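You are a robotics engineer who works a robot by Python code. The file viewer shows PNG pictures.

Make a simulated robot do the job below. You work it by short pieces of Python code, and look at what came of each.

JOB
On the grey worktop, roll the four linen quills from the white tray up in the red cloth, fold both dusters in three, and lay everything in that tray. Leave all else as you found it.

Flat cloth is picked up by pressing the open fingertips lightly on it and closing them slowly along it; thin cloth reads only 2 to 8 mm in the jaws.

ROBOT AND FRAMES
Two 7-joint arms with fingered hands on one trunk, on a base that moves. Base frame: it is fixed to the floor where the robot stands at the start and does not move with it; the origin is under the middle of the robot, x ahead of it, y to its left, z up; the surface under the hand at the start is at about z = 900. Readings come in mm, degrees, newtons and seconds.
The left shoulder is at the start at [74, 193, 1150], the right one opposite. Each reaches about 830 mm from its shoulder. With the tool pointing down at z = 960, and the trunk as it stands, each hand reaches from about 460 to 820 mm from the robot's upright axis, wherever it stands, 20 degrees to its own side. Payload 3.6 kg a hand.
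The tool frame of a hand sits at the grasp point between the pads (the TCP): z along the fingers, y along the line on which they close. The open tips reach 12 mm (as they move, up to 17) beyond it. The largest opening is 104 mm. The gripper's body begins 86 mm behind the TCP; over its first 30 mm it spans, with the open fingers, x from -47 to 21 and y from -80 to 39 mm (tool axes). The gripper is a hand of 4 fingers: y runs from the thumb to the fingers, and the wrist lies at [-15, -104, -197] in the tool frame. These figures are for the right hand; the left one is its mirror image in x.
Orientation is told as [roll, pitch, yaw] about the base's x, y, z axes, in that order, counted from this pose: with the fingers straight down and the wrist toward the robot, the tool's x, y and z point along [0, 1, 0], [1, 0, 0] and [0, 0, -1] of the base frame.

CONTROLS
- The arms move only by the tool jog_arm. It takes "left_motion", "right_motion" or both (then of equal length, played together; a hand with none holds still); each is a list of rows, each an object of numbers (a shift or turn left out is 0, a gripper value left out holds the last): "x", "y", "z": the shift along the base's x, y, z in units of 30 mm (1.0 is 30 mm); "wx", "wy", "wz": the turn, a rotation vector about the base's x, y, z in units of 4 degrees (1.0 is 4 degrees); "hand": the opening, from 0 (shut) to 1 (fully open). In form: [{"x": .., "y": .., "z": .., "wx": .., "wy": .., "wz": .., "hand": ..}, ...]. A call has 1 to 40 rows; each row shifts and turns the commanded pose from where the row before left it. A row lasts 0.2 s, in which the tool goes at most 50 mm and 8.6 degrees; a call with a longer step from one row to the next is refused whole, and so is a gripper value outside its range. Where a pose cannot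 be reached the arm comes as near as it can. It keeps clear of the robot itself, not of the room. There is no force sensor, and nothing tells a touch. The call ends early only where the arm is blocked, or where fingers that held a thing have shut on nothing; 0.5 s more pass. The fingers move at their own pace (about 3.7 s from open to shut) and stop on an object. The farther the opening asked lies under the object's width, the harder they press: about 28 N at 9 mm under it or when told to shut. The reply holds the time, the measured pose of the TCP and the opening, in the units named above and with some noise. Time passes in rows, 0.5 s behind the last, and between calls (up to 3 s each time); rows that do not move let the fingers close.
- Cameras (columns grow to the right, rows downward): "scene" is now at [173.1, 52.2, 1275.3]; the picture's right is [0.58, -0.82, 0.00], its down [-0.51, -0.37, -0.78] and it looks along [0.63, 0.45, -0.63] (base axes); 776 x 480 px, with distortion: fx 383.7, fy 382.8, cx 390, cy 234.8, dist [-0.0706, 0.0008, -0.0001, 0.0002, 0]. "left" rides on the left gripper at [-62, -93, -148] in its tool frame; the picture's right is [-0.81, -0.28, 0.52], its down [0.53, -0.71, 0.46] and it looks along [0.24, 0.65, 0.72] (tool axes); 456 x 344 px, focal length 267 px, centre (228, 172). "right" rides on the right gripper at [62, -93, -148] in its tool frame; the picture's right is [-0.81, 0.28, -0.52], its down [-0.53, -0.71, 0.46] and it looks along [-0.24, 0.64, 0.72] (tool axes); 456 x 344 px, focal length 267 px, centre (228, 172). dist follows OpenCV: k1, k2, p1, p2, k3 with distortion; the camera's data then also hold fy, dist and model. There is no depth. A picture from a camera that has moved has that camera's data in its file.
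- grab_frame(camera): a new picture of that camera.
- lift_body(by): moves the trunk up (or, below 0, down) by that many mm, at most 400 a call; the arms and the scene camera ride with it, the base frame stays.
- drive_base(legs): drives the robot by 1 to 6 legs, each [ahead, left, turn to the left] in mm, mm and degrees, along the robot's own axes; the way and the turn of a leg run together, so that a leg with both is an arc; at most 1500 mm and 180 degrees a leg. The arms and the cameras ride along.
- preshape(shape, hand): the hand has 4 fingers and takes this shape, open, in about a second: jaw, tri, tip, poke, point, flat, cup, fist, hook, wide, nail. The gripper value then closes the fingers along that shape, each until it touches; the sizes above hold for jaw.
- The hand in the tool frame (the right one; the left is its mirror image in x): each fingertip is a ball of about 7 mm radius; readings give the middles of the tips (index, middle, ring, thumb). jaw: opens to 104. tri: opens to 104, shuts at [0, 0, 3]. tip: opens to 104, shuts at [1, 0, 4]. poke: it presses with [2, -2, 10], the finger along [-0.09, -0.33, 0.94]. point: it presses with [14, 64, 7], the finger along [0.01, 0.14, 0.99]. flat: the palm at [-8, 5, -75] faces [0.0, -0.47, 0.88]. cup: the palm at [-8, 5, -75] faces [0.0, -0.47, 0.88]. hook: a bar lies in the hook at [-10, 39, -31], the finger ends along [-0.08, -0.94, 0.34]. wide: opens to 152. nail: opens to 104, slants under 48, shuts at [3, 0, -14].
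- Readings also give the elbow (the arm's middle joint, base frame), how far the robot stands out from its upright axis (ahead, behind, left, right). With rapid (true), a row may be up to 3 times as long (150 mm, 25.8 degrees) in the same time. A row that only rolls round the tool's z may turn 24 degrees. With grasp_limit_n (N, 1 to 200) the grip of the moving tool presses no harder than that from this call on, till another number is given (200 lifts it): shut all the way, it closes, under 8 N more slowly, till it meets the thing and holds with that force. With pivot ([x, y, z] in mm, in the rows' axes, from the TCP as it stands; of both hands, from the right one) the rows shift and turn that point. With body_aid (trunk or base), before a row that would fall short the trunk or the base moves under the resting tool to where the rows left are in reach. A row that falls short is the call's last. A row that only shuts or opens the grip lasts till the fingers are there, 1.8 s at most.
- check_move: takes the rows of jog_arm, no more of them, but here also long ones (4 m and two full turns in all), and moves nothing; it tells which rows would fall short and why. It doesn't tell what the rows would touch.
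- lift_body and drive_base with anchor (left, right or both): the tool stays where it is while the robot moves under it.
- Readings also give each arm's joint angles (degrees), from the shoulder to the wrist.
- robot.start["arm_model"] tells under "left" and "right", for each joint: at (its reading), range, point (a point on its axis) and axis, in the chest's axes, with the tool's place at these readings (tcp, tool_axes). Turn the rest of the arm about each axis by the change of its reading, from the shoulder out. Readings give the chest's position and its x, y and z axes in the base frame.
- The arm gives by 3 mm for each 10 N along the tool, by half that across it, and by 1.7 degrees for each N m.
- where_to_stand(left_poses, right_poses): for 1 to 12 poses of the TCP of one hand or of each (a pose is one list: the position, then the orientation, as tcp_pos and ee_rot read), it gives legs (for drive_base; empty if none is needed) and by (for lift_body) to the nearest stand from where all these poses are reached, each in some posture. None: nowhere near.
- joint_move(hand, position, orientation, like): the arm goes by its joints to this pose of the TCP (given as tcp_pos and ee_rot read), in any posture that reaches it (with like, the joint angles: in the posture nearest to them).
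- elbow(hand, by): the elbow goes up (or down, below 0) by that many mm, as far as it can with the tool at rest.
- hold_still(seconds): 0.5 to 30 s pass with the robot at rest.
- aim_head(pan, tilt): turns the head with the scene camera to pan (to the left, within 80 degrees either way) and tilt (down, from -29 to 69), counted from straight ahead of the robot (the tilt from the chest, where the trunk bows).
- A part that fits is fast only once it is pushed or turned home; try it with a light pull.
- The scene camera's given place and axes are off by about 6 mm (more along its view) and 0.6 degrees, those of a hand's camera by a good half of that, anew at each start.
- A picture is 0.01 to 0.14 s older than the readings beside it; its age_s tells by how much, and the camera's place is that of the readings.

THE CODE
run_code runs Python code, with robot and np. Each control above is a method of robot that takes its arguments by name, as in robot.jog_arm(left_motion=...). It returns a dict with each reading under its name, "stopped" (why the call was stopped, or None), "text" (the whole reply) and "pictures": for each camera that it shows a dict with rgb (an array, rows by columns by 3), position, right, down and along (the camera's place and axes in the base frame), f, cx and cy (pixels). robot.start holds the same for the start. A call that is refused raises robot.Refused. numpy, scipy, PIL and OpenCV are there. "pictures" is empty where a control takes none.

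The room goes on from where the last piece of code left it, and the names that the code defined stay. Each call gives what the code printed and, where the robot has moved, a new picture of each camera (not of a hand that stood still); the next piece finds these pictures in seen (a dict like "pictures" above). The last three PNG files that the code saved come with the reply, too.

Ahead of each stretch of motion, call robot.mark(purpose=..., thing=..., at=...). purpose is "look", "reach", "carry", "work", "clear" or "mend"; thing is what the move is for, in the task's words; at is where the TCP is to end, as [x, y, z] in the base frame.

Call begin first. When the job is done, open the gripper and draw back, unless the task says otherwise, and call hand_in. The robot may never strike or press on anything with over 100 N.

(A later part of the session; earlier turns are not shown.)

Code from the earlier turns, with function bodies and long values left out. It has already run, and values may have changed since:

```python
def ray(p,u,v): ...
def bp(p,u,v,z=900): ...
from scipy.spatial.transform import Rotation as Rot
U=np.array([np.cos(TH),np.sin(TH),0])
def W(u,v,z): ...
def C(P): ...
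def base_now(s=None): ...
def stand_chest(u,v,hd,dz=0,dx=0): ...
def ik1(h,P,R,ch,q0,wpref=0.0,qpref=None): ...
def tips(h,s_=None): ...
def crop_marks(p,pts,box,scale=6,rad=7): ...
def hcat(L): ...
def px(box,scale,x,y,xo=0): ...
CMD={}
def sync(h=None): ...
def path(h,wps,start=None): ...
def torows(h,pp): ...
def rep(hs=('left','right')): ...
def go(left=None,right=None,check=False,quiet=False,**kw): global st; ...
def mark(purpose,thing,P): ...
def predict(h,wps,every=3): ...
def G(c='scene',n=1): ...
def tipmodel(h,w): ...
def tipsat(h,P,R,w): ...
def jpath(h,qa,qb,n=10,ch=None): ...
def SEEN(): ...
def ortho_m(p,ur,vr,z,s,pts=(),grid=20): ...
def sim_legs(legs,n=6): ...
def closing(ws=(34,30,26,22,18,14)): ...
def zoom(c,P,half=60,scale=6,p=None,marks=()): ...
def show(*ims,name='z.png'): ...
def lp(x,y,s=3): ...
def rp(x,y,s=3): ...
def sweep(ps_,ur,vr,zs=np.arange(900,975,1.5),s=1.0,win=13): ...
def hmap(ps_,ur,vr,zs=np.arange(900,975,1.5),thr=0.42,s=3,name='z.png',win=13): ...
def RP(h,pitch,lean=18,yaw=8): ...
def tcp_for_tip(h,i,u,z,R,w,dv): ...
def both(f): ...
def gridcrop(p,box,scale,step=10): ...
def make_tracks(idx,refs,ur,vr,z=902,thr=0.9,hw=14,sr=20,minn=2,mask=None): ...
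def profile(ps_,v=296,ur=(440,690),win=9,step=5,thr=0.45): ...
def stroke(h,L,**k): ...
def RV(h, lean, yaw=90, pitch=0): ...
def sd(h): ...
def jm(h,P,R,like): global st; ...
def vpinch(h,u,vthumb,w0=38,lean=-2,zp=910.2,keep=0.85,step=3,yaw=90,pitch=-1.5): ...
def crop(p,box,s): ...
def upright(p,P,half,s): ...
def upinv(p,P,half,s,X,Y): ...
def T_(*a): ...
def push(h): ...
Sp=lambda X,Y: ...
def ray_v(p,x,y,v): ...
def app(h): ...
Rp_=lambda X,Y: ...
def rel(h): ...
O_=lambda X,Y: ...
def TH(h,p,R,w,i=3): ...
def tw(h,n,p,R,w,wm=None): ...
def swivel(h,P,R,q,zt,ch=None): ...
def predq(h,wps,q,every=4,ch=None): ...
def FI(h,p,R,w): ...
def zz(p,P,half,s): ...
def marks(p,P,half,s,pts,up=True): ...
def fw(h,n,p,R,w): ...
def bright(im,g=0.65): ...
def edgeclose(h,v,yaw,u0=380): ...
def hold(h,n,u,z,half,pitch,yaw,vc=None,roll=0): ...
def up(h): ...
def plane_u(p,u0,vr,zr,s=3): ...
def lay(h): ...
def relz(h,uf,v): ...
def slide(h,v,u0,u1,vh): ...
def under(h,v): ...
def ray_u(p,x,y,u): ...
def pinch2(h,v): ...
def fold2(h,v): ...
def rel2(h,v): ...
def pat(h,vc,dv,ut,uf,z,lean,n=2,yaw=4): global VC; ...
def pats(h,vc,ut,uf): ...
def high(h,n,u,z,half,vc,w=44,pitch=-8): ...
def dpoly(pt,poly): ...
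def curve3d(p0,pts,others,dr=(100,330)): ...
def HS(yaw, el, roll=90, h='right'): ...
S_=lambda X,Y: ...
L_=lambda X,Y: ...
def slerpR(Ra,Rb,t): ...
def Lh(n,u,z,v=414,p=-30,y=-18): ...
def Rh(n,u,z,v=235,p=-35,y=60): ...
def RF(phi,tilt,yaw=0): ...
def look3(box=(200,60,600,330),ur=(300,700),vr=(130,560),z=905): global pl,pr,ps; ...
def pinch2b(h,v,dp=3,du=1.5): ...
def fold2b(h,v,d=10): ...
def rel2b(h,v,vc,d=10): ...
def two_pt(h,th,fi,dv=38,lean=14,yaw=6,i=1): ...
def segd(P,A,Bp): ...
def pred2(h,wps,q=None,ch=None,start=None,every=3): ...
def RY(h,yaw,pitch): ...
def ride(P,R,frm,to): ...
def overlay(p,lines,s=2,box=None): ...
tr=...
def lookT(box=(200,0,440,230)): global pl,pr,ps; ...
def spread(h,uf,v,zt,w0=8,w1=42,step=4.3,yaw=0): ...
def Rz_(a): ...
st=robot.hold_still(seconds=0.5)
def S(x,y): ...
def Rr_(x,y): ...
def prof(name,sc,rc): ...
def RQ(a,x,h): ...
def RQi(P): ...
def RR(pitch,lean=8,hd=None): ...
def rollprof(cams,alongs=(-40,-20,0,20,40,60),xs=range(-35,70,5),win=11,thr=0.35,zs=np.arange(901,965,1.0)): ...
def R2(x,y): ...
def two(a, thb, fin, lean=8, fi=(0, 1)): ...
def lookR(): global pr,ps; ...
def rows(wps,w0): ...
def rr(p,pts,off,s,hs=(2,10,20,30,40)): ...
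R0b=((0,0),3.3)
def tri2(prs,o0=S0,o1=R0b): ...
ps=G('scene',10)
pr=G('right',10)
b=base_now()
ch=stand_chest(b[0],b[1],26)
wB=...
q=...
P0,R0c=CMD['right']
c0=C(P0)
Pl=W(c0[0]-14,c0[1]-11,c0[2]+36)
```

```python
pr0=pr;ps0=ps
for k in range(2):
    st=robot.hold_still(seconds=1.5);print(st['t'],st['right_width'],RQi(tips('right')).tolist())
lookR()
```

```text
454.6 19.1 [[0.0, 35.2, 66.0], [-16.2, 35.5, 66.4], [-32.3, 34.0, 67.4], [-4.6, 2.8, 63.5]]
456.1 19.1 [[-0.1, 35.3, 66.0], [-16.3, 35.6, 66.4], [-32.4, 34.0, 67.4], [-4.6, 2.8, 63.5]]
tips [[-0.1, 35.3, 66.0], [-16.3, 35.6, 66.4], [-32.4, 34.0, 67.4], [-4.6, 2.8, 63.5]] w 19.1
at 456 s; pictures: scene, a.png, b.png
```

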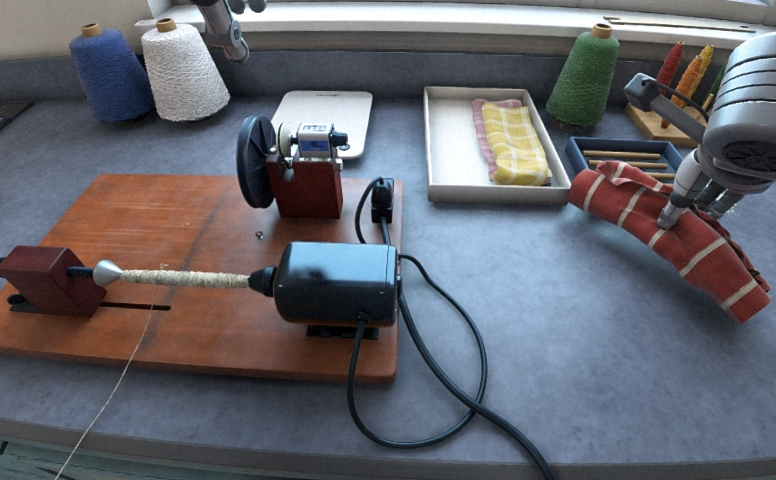

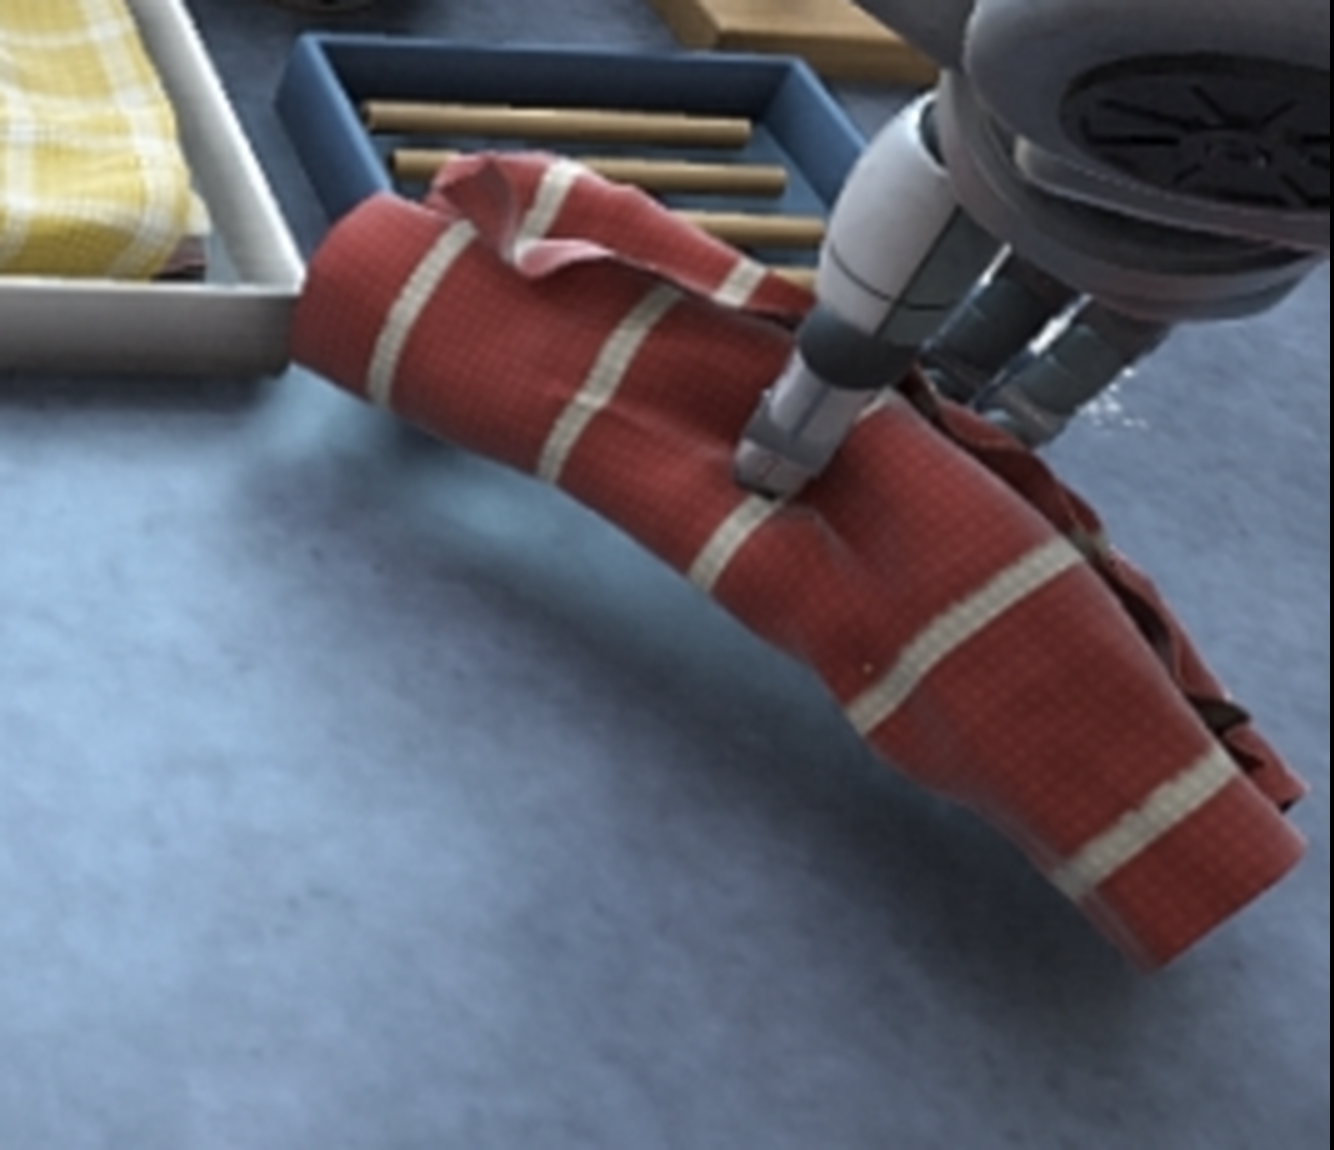

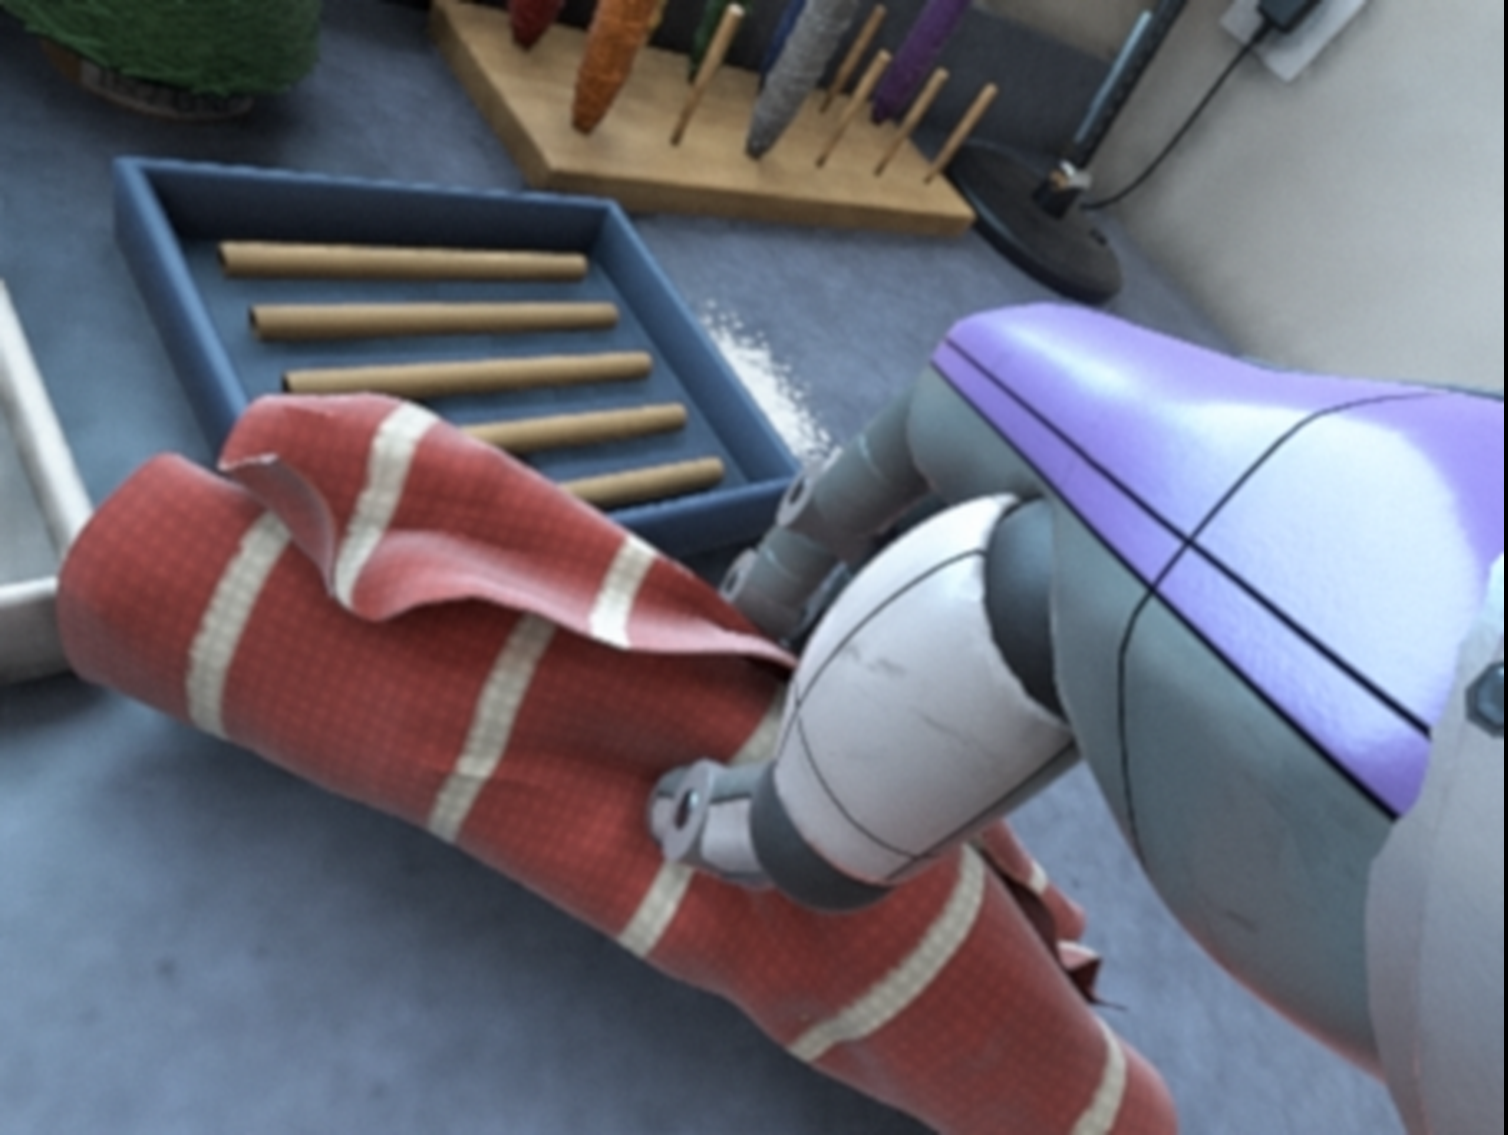

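```python
Pm=W(625,288,1000);Rm=RR(-5.6,5,-90)
mark('carry','red cloth roll',W(692,513,1000))
ok=go(right=[(6,W(615,274,988),RR(-5.6,5,-62),0),(10,W(621,283,998),RR(-5.6,5,-86),0),(3,Pm,Rm,0)])
print(st['right_width'])
if ok and 17.5<st['right_width']<21:
    st=robot.drive_base(legs=[[0,0,23]]);sync();rep();print(base_now())
    print([l for l in st['text'].split('\n') if l.split(':')[0] not in st])
```

```text
right tcp [ 624.6  288.5 1000.3] rpy [  5.2  -5.5 -90.2] w 19.1 err [-0.4  0.5  0.3] elbow [ 418.3  186.6 1241. ] q [145.0, 46.0, -118.0, 107.0, 78.0, -111.0, 148.0]
   tips [[630.2, 273.0, 998.0], [614.1, 272.7, 998.2], [597.9, 274.2, 999.2], [626.3, 306.1, 996.8]]
t 460.1 chest z 1161.4 stopped None
19.1
left tcp [ 497.7  877.8 1170.3] rpy [ -1.4 -18.8  26.9] w 40.3 err [0. 0. 0.] elbow [ 181.4 1053.7 1263. ] q [147.0, 47.0, -82.0, 129.0, 67.0, -91.0, 82.0]
   tips [[524.5, 883.9, 1175.2], [517.4, 900.7, 1175.5], [507.2, 914.2, 1178.3], [475.0, 865.7, 1158.8]]
right tcp [ 694.1  512.6 1000.2] rpy [  5.2  -5.5 -67.1] w 19.1 err [0. 0. 0.] elbow [ 543.6  338.5 1241. ] q [145.0, 46.0, -118.0, 107.0, 78.0, -111.0, 148.0]
   tips [[705.3, 500.5, 997.9], [690.5, 493.9, 998.1], [675.1, 489.0, 999.1], [688.7, 529.4, 996.7]]
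t 462.1 chest z 1161.3 stopped None
(108.2, 572.1, 26.0)
[]
at 462 s; pictures: scene, right, left
```

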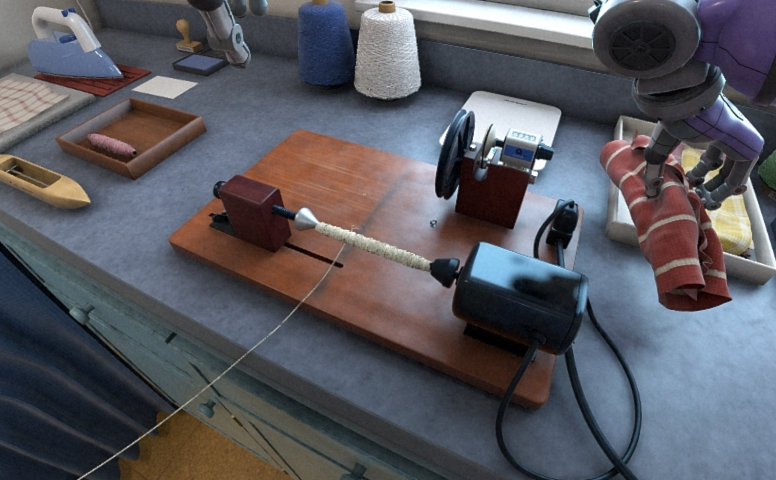

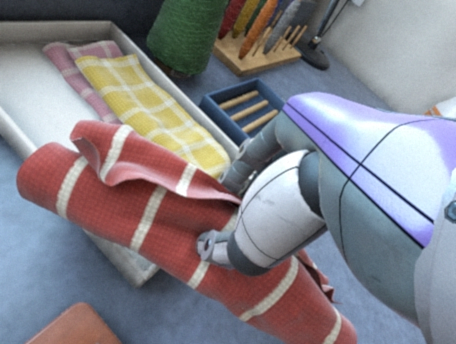

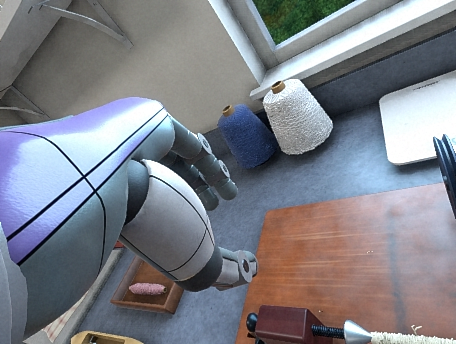

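```python
ps=G('scene',8);pr=G('right',8)
print(tr)
show(overlay(ps,tr,5.5,(570,90,776,330)),name='a.png')
show(overlay(pr,tr,3.3,(0,0,456,344)),name='b.png')
```

```text
[((705, 352, 931), (997, 352, 931), (255, 0, 0)), ((705, 547, 931), (997, 547, 931), (255, 0, 0)), ((705, 352, 931), (705, 547, 931), (255, 0, 0)), ((997, 352, 931), (997, 547, 931), (255, 0, 0))]
at 462 s; pictures: a.png, b.png
```

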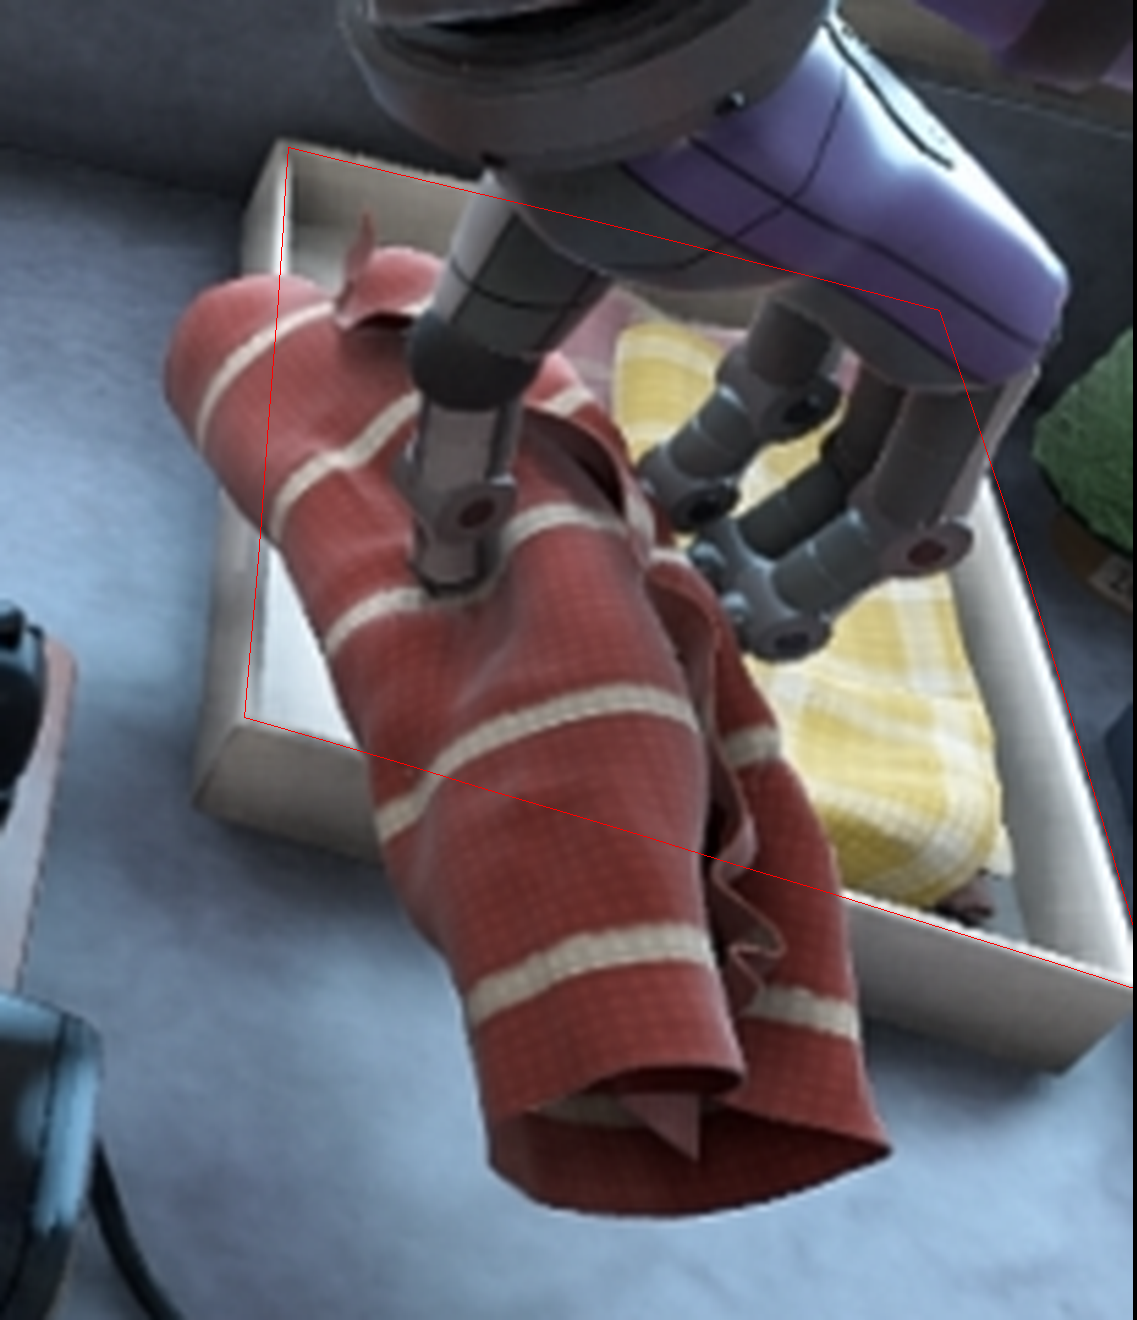

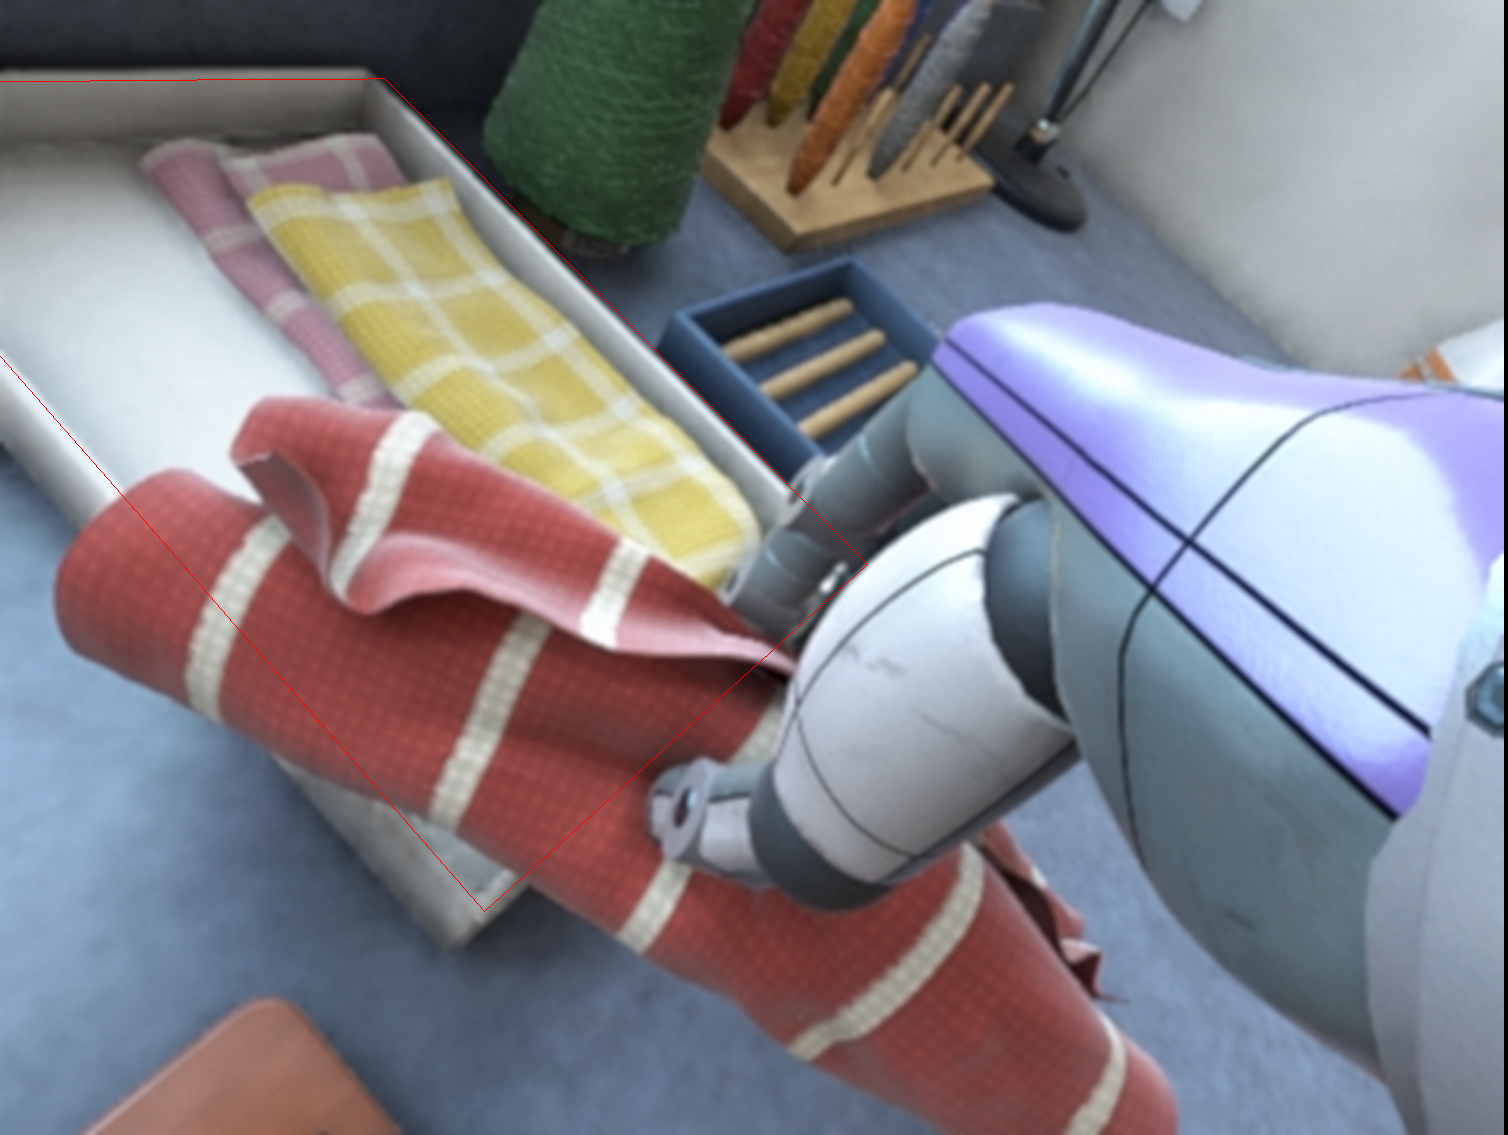

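```python
wp=[(7,W(765,508,1000),RR(-5.6,6,-81),0),(7,W(836,503,995),RR(-5.6,7,-90),0),(4,W(852,502,982),RR(-5.6,7,-90),0)]
okc=go(right=wp+[(6,W(855,502,935),RR(-5.6,7,-90),0)],check=True)
if okc:
    mark('carry','red cloth roll',W(855,502,937))
    go(right=wp)
    ps=G('scene',8);pr=G('right',8)
    show(overlay(ps,tr,6,(570,70,776,300)),name='a.png')
    show(overlay(pr,tr,3.3,(0,0,456,344)),name='b.png')
```

```text
CHECK: every row is in reach
right tcp [852.  502.7 982.5] rpy [  7.1  -5.8 -90.1] w 19.1 err [-0.   0.7  0.5] elbow [ 565.6  477.9 1187. ] q [128.0, 22.0, -118.0, 36.0, 76.0, -104.0, 126.0]
   tips [[857.7, 487.2, 980.4], [841.5, 486.8, 980.2], [825.3, 488.3, 980.6], [853.6, 520.2, 979.0]]
t 466.2 chest z 1162.2 stopped None
at 466 s; pictures: scene, right, a.png, b.png
```

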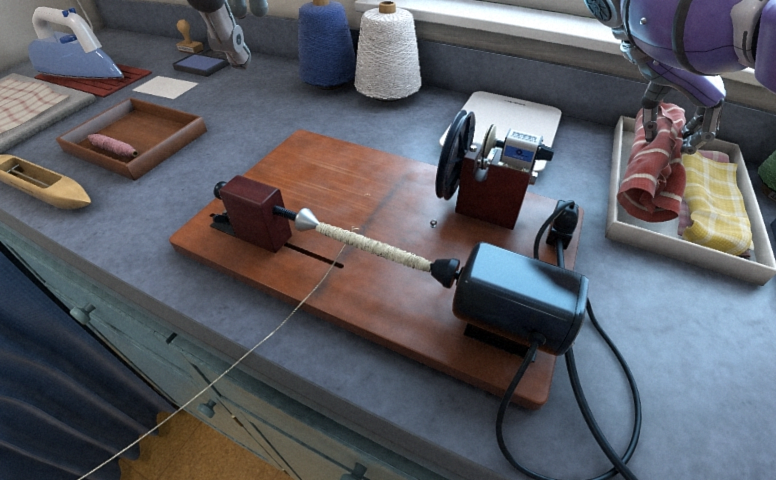

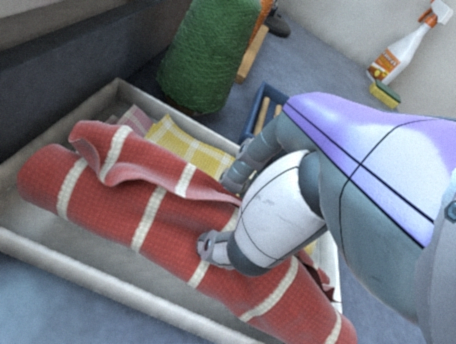

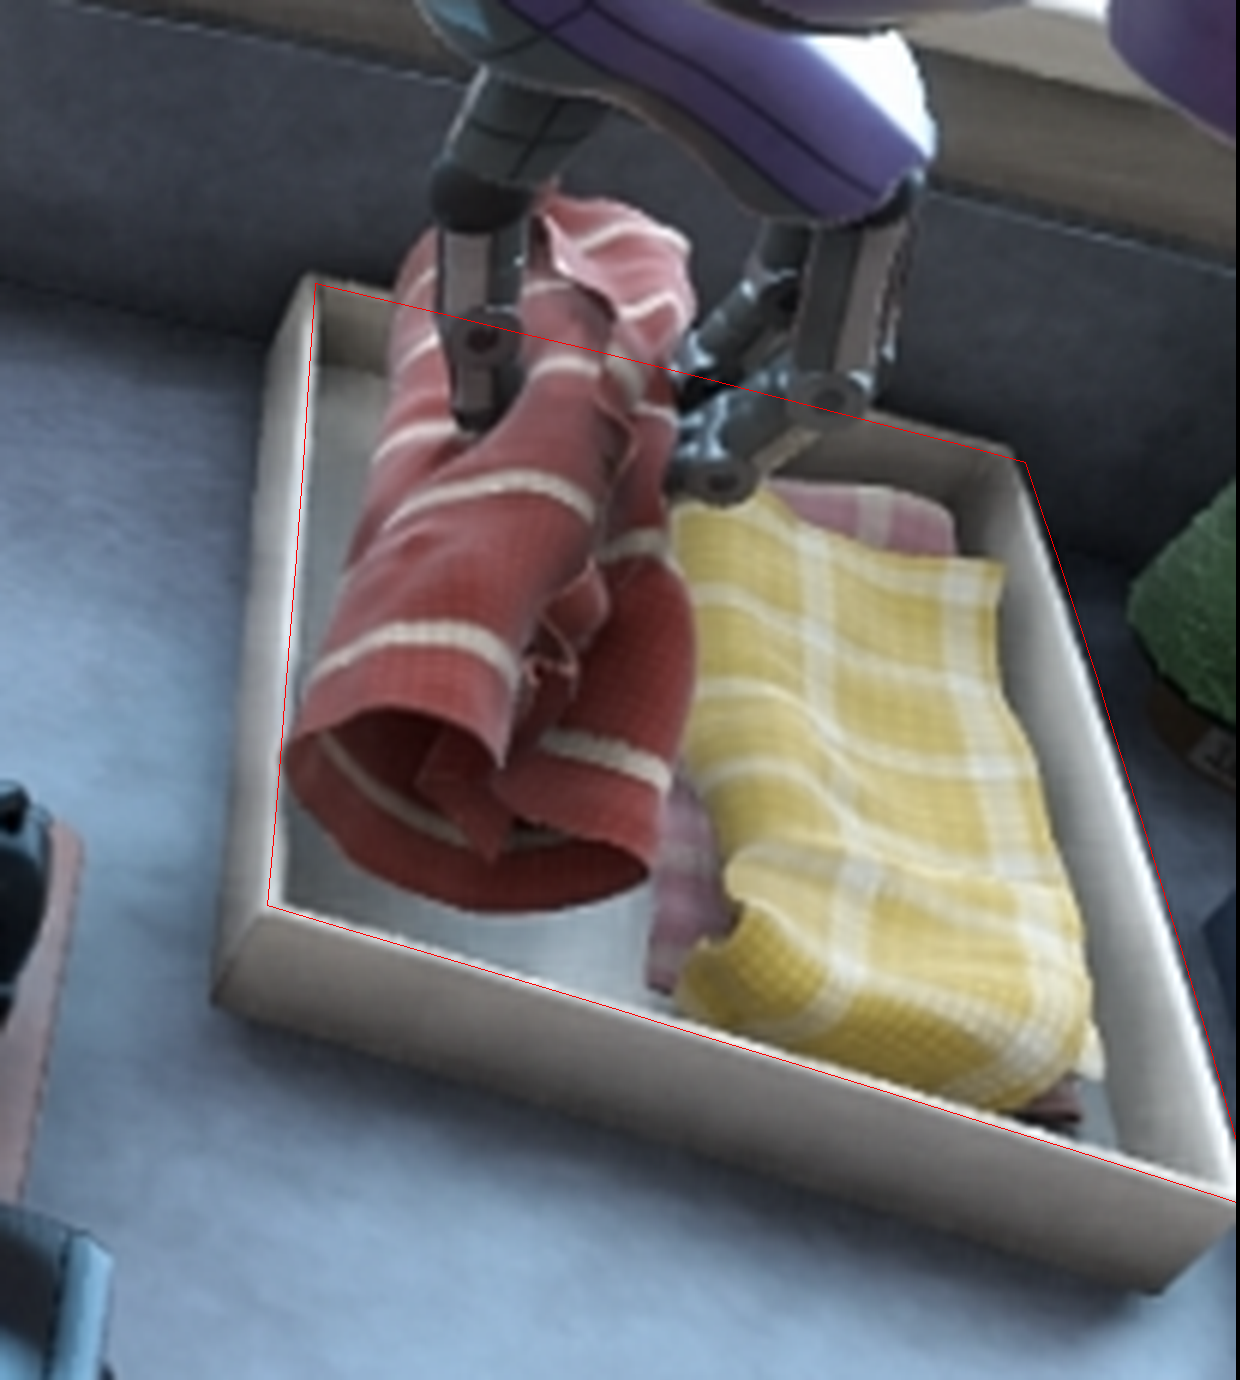

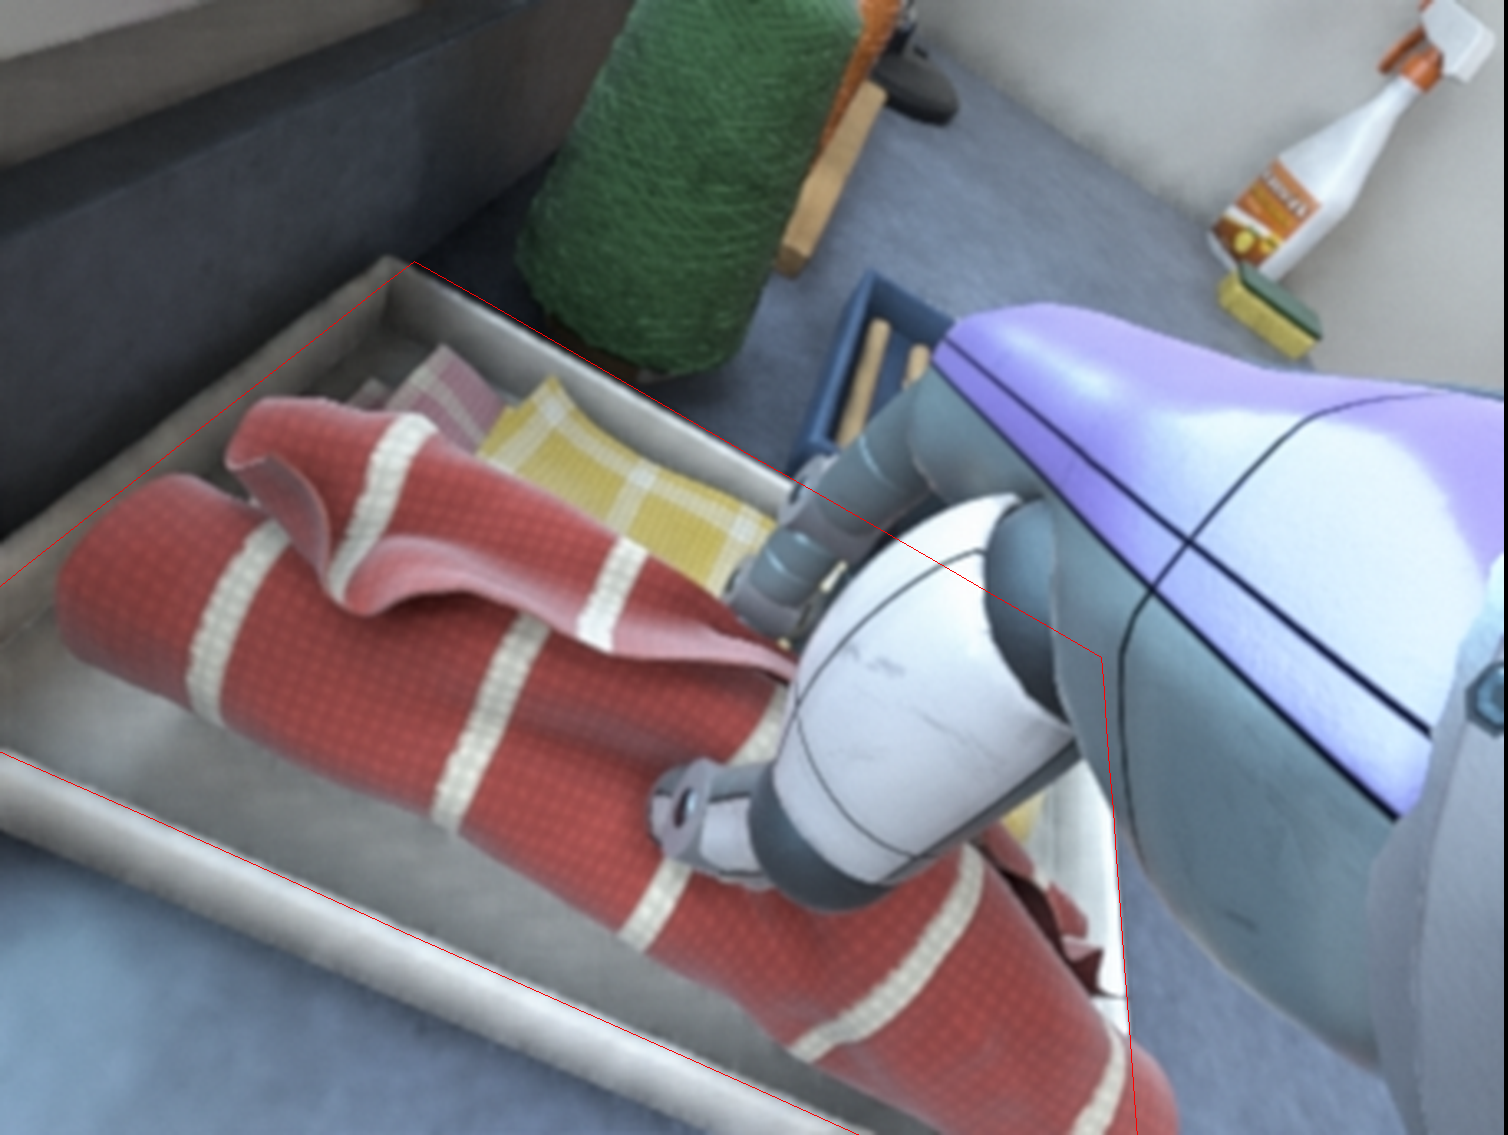

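```python
ps=G('scene',30)
show(bright(np.array(crop(ps,(612,140,692,228),14)),0.45),name='a.png')
print('cam',C(ps['position']))
def onu(p,x,y,u):
    d=ray(p,x,y);t=(u-p['position']@U)/(d@U);return C(p['position']+t*d)
for n,(x,y) in dict(bottom=(500,912),A=(285,765),B=(650,875),top=(380,708),curl=(500,765),corner=(490,860),tailend=(515,820),inn=(420,775)).items():
    print(n,onu(ps,x/6+569.5,y/6+69.5,728))
```

```text
cam [ 276.7  654.3 1260.8]
bottom [728.  499.  929.3]
A [728.  552.2 950.2]
B [728.  478.  948.9]
top [728.  541.  969.9]
curl [728.  515.  964.5]
corner [728.  506.5 941.4]
tailend [728.  506.6 952.7]
inn [728.  527.5 957. ]
at 466 s; pictures: a.png
```

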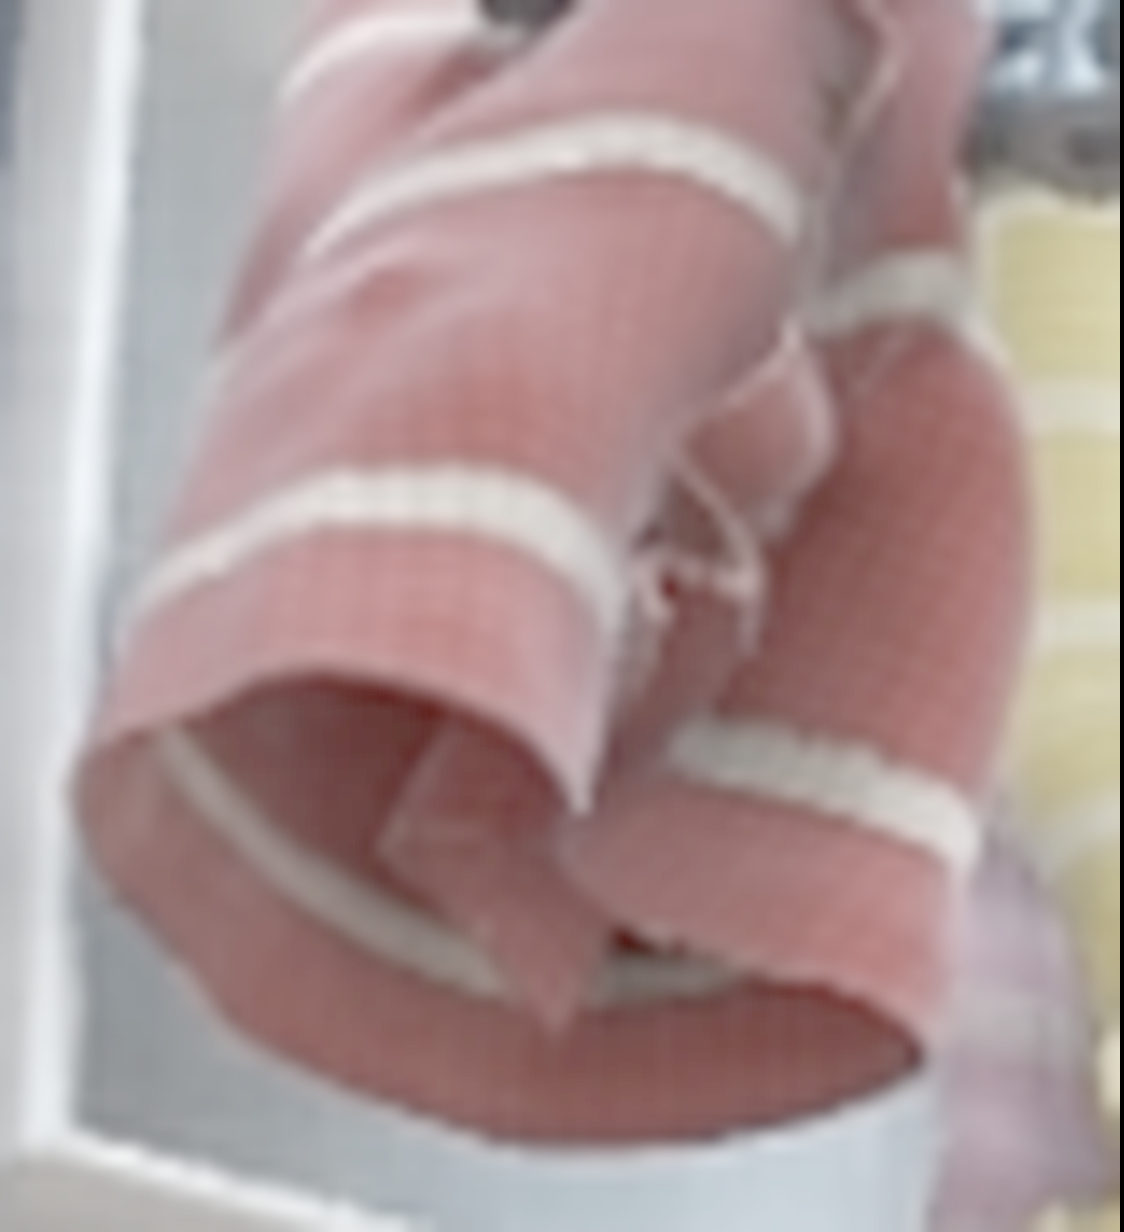

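```python
pr=G('right',8)
def tri3(prs,o0,o1=R0b,p0=None,p1=None):
    p0=p0 or ps;p1=p1 or pr
    for (sx,sy),(rx,ry) in prs:
        d0=ray(p0,sx/o0[1]+o0[0][0]-.5,sy/o0[1]+o0[0][1]-.5);d1=ray(p1,rx/o1[1]+o1[0][0]-.5,ry/o1[1]+o1[0][1]-.5)
        t=np.linalg.lstsq(np.stack([d0,-d1],1),p1['position']-p0['position'],rcond=None)[0]
        A_,B_=p0['position']+t[0]*d0,p1['position']+t[1]*d1
        print((sx,sy),C((A_+B_)/2),round(np.linalg.norm(A_-B_),1))
S1=((570,70),6)
tri3([((380,708),(1170,1095)),((310,722),(1175,1130)),((420,630),(1112,1060)),((520,482),(965,870)),((385,530),(830,1040)),((375,455),(640,945)),((392,362),(447,815)),((400,290),(205,710)),((553,178),(270,455)),((680,243),(420,418)),((570,275),(350,605)),((640,318),(600,645))],S1)
print(C(pr['position']))
for z in (935,950,965): print(z,[C(bp(pr,x/3.3-.5,y/3.3-.5,z))[:2].tolist() for x,y in[(57,610),(80,660),(215,725),(640,955),(805,1062),(930,1135)]])
```

```text
(380, 708) [734.4 533.8 968.7] 12.5
(310, 722) [730.8 542.3 964.6] 19.7
(420, 630) [754.7 532.3 975.2] 5.9
(520, 482) [802.2 517.2 989. ] 5.9
(385, 530) [810.4 540.9 962.1] 5.4
(375, 455) [851.8 540.3 958.6] 1.7
(392, 362) [895.4 536.7 962.3] 1.1
(400, 290) [941.6 535.5 959.8] 1.8
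(553, 178) [950.6 509.5 996. ] 2.6
(680, 243) [938.7 478.  991.2] 0.4
(570, 275) [931.  505.9 975.6] 13.7
(640, 318) [886.  497.  988.4] 13.2
[ 893.7  610.7 1123.6]
935 [[983.9, 519.6], [973.3, 527.0], [945.2, 527.2], [845.2, 533.2], [802.1, 539.3], [769.0, 542.3]]
950 [[976.7, 526.9], [967.1, 533.6], [941.2, 533.8], [849.1, 539.4], [809.5, 545.0], [778.9, 547.7]]
965 [[969.5, 534.1], [960.7, 540.2], [937.1, 540.5], [853.0, 545.6], [816.8, 550.6], [788.9, 553.2]]
at 466 s; pictures: none, as the robot has not moved
```

```python
Rp=RR(-5.6,6,-87)
wp=[(4,W(853,497,972),Rp,0),(5,W(854,498,952),Rp,0),(5,W(854,502,938.5),Rp,0)]
mark('carry','red cloth roll',wp[-1][1])
go(right=wp)
def lookF(n=8):
    global ps,pr
    ps=G('scene',n);pr=G('right',n)
    show(bright(np.array(crop(ps,(596,90,776,290),7)),0.8),name='a.png')
    show(np.array(crop(pr,(0,0,456,344),3.3)),name='b.png')
lookF()
```

```text
right tcp [853.6 502.5 940.1] rpy [  6.2  -5.3 -86.9] w 19.1 err [-0.4  0.5  1.6] elbow [ 567.4  471.4 1167. ] q [125.0, 23.0, -117.0, 38.0, 75.0, -100.0, 126.0]
   tips [[860.1, 487.3, 937.8], [844.0, 486.0, 937.8], [827.7, 486.6, 938.5], [855.3, 520.4, 935.7]]
t 469.5 chest z 1162.2 stopped None
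at 470 s; pictures: scene, right, a.png, b.png
```

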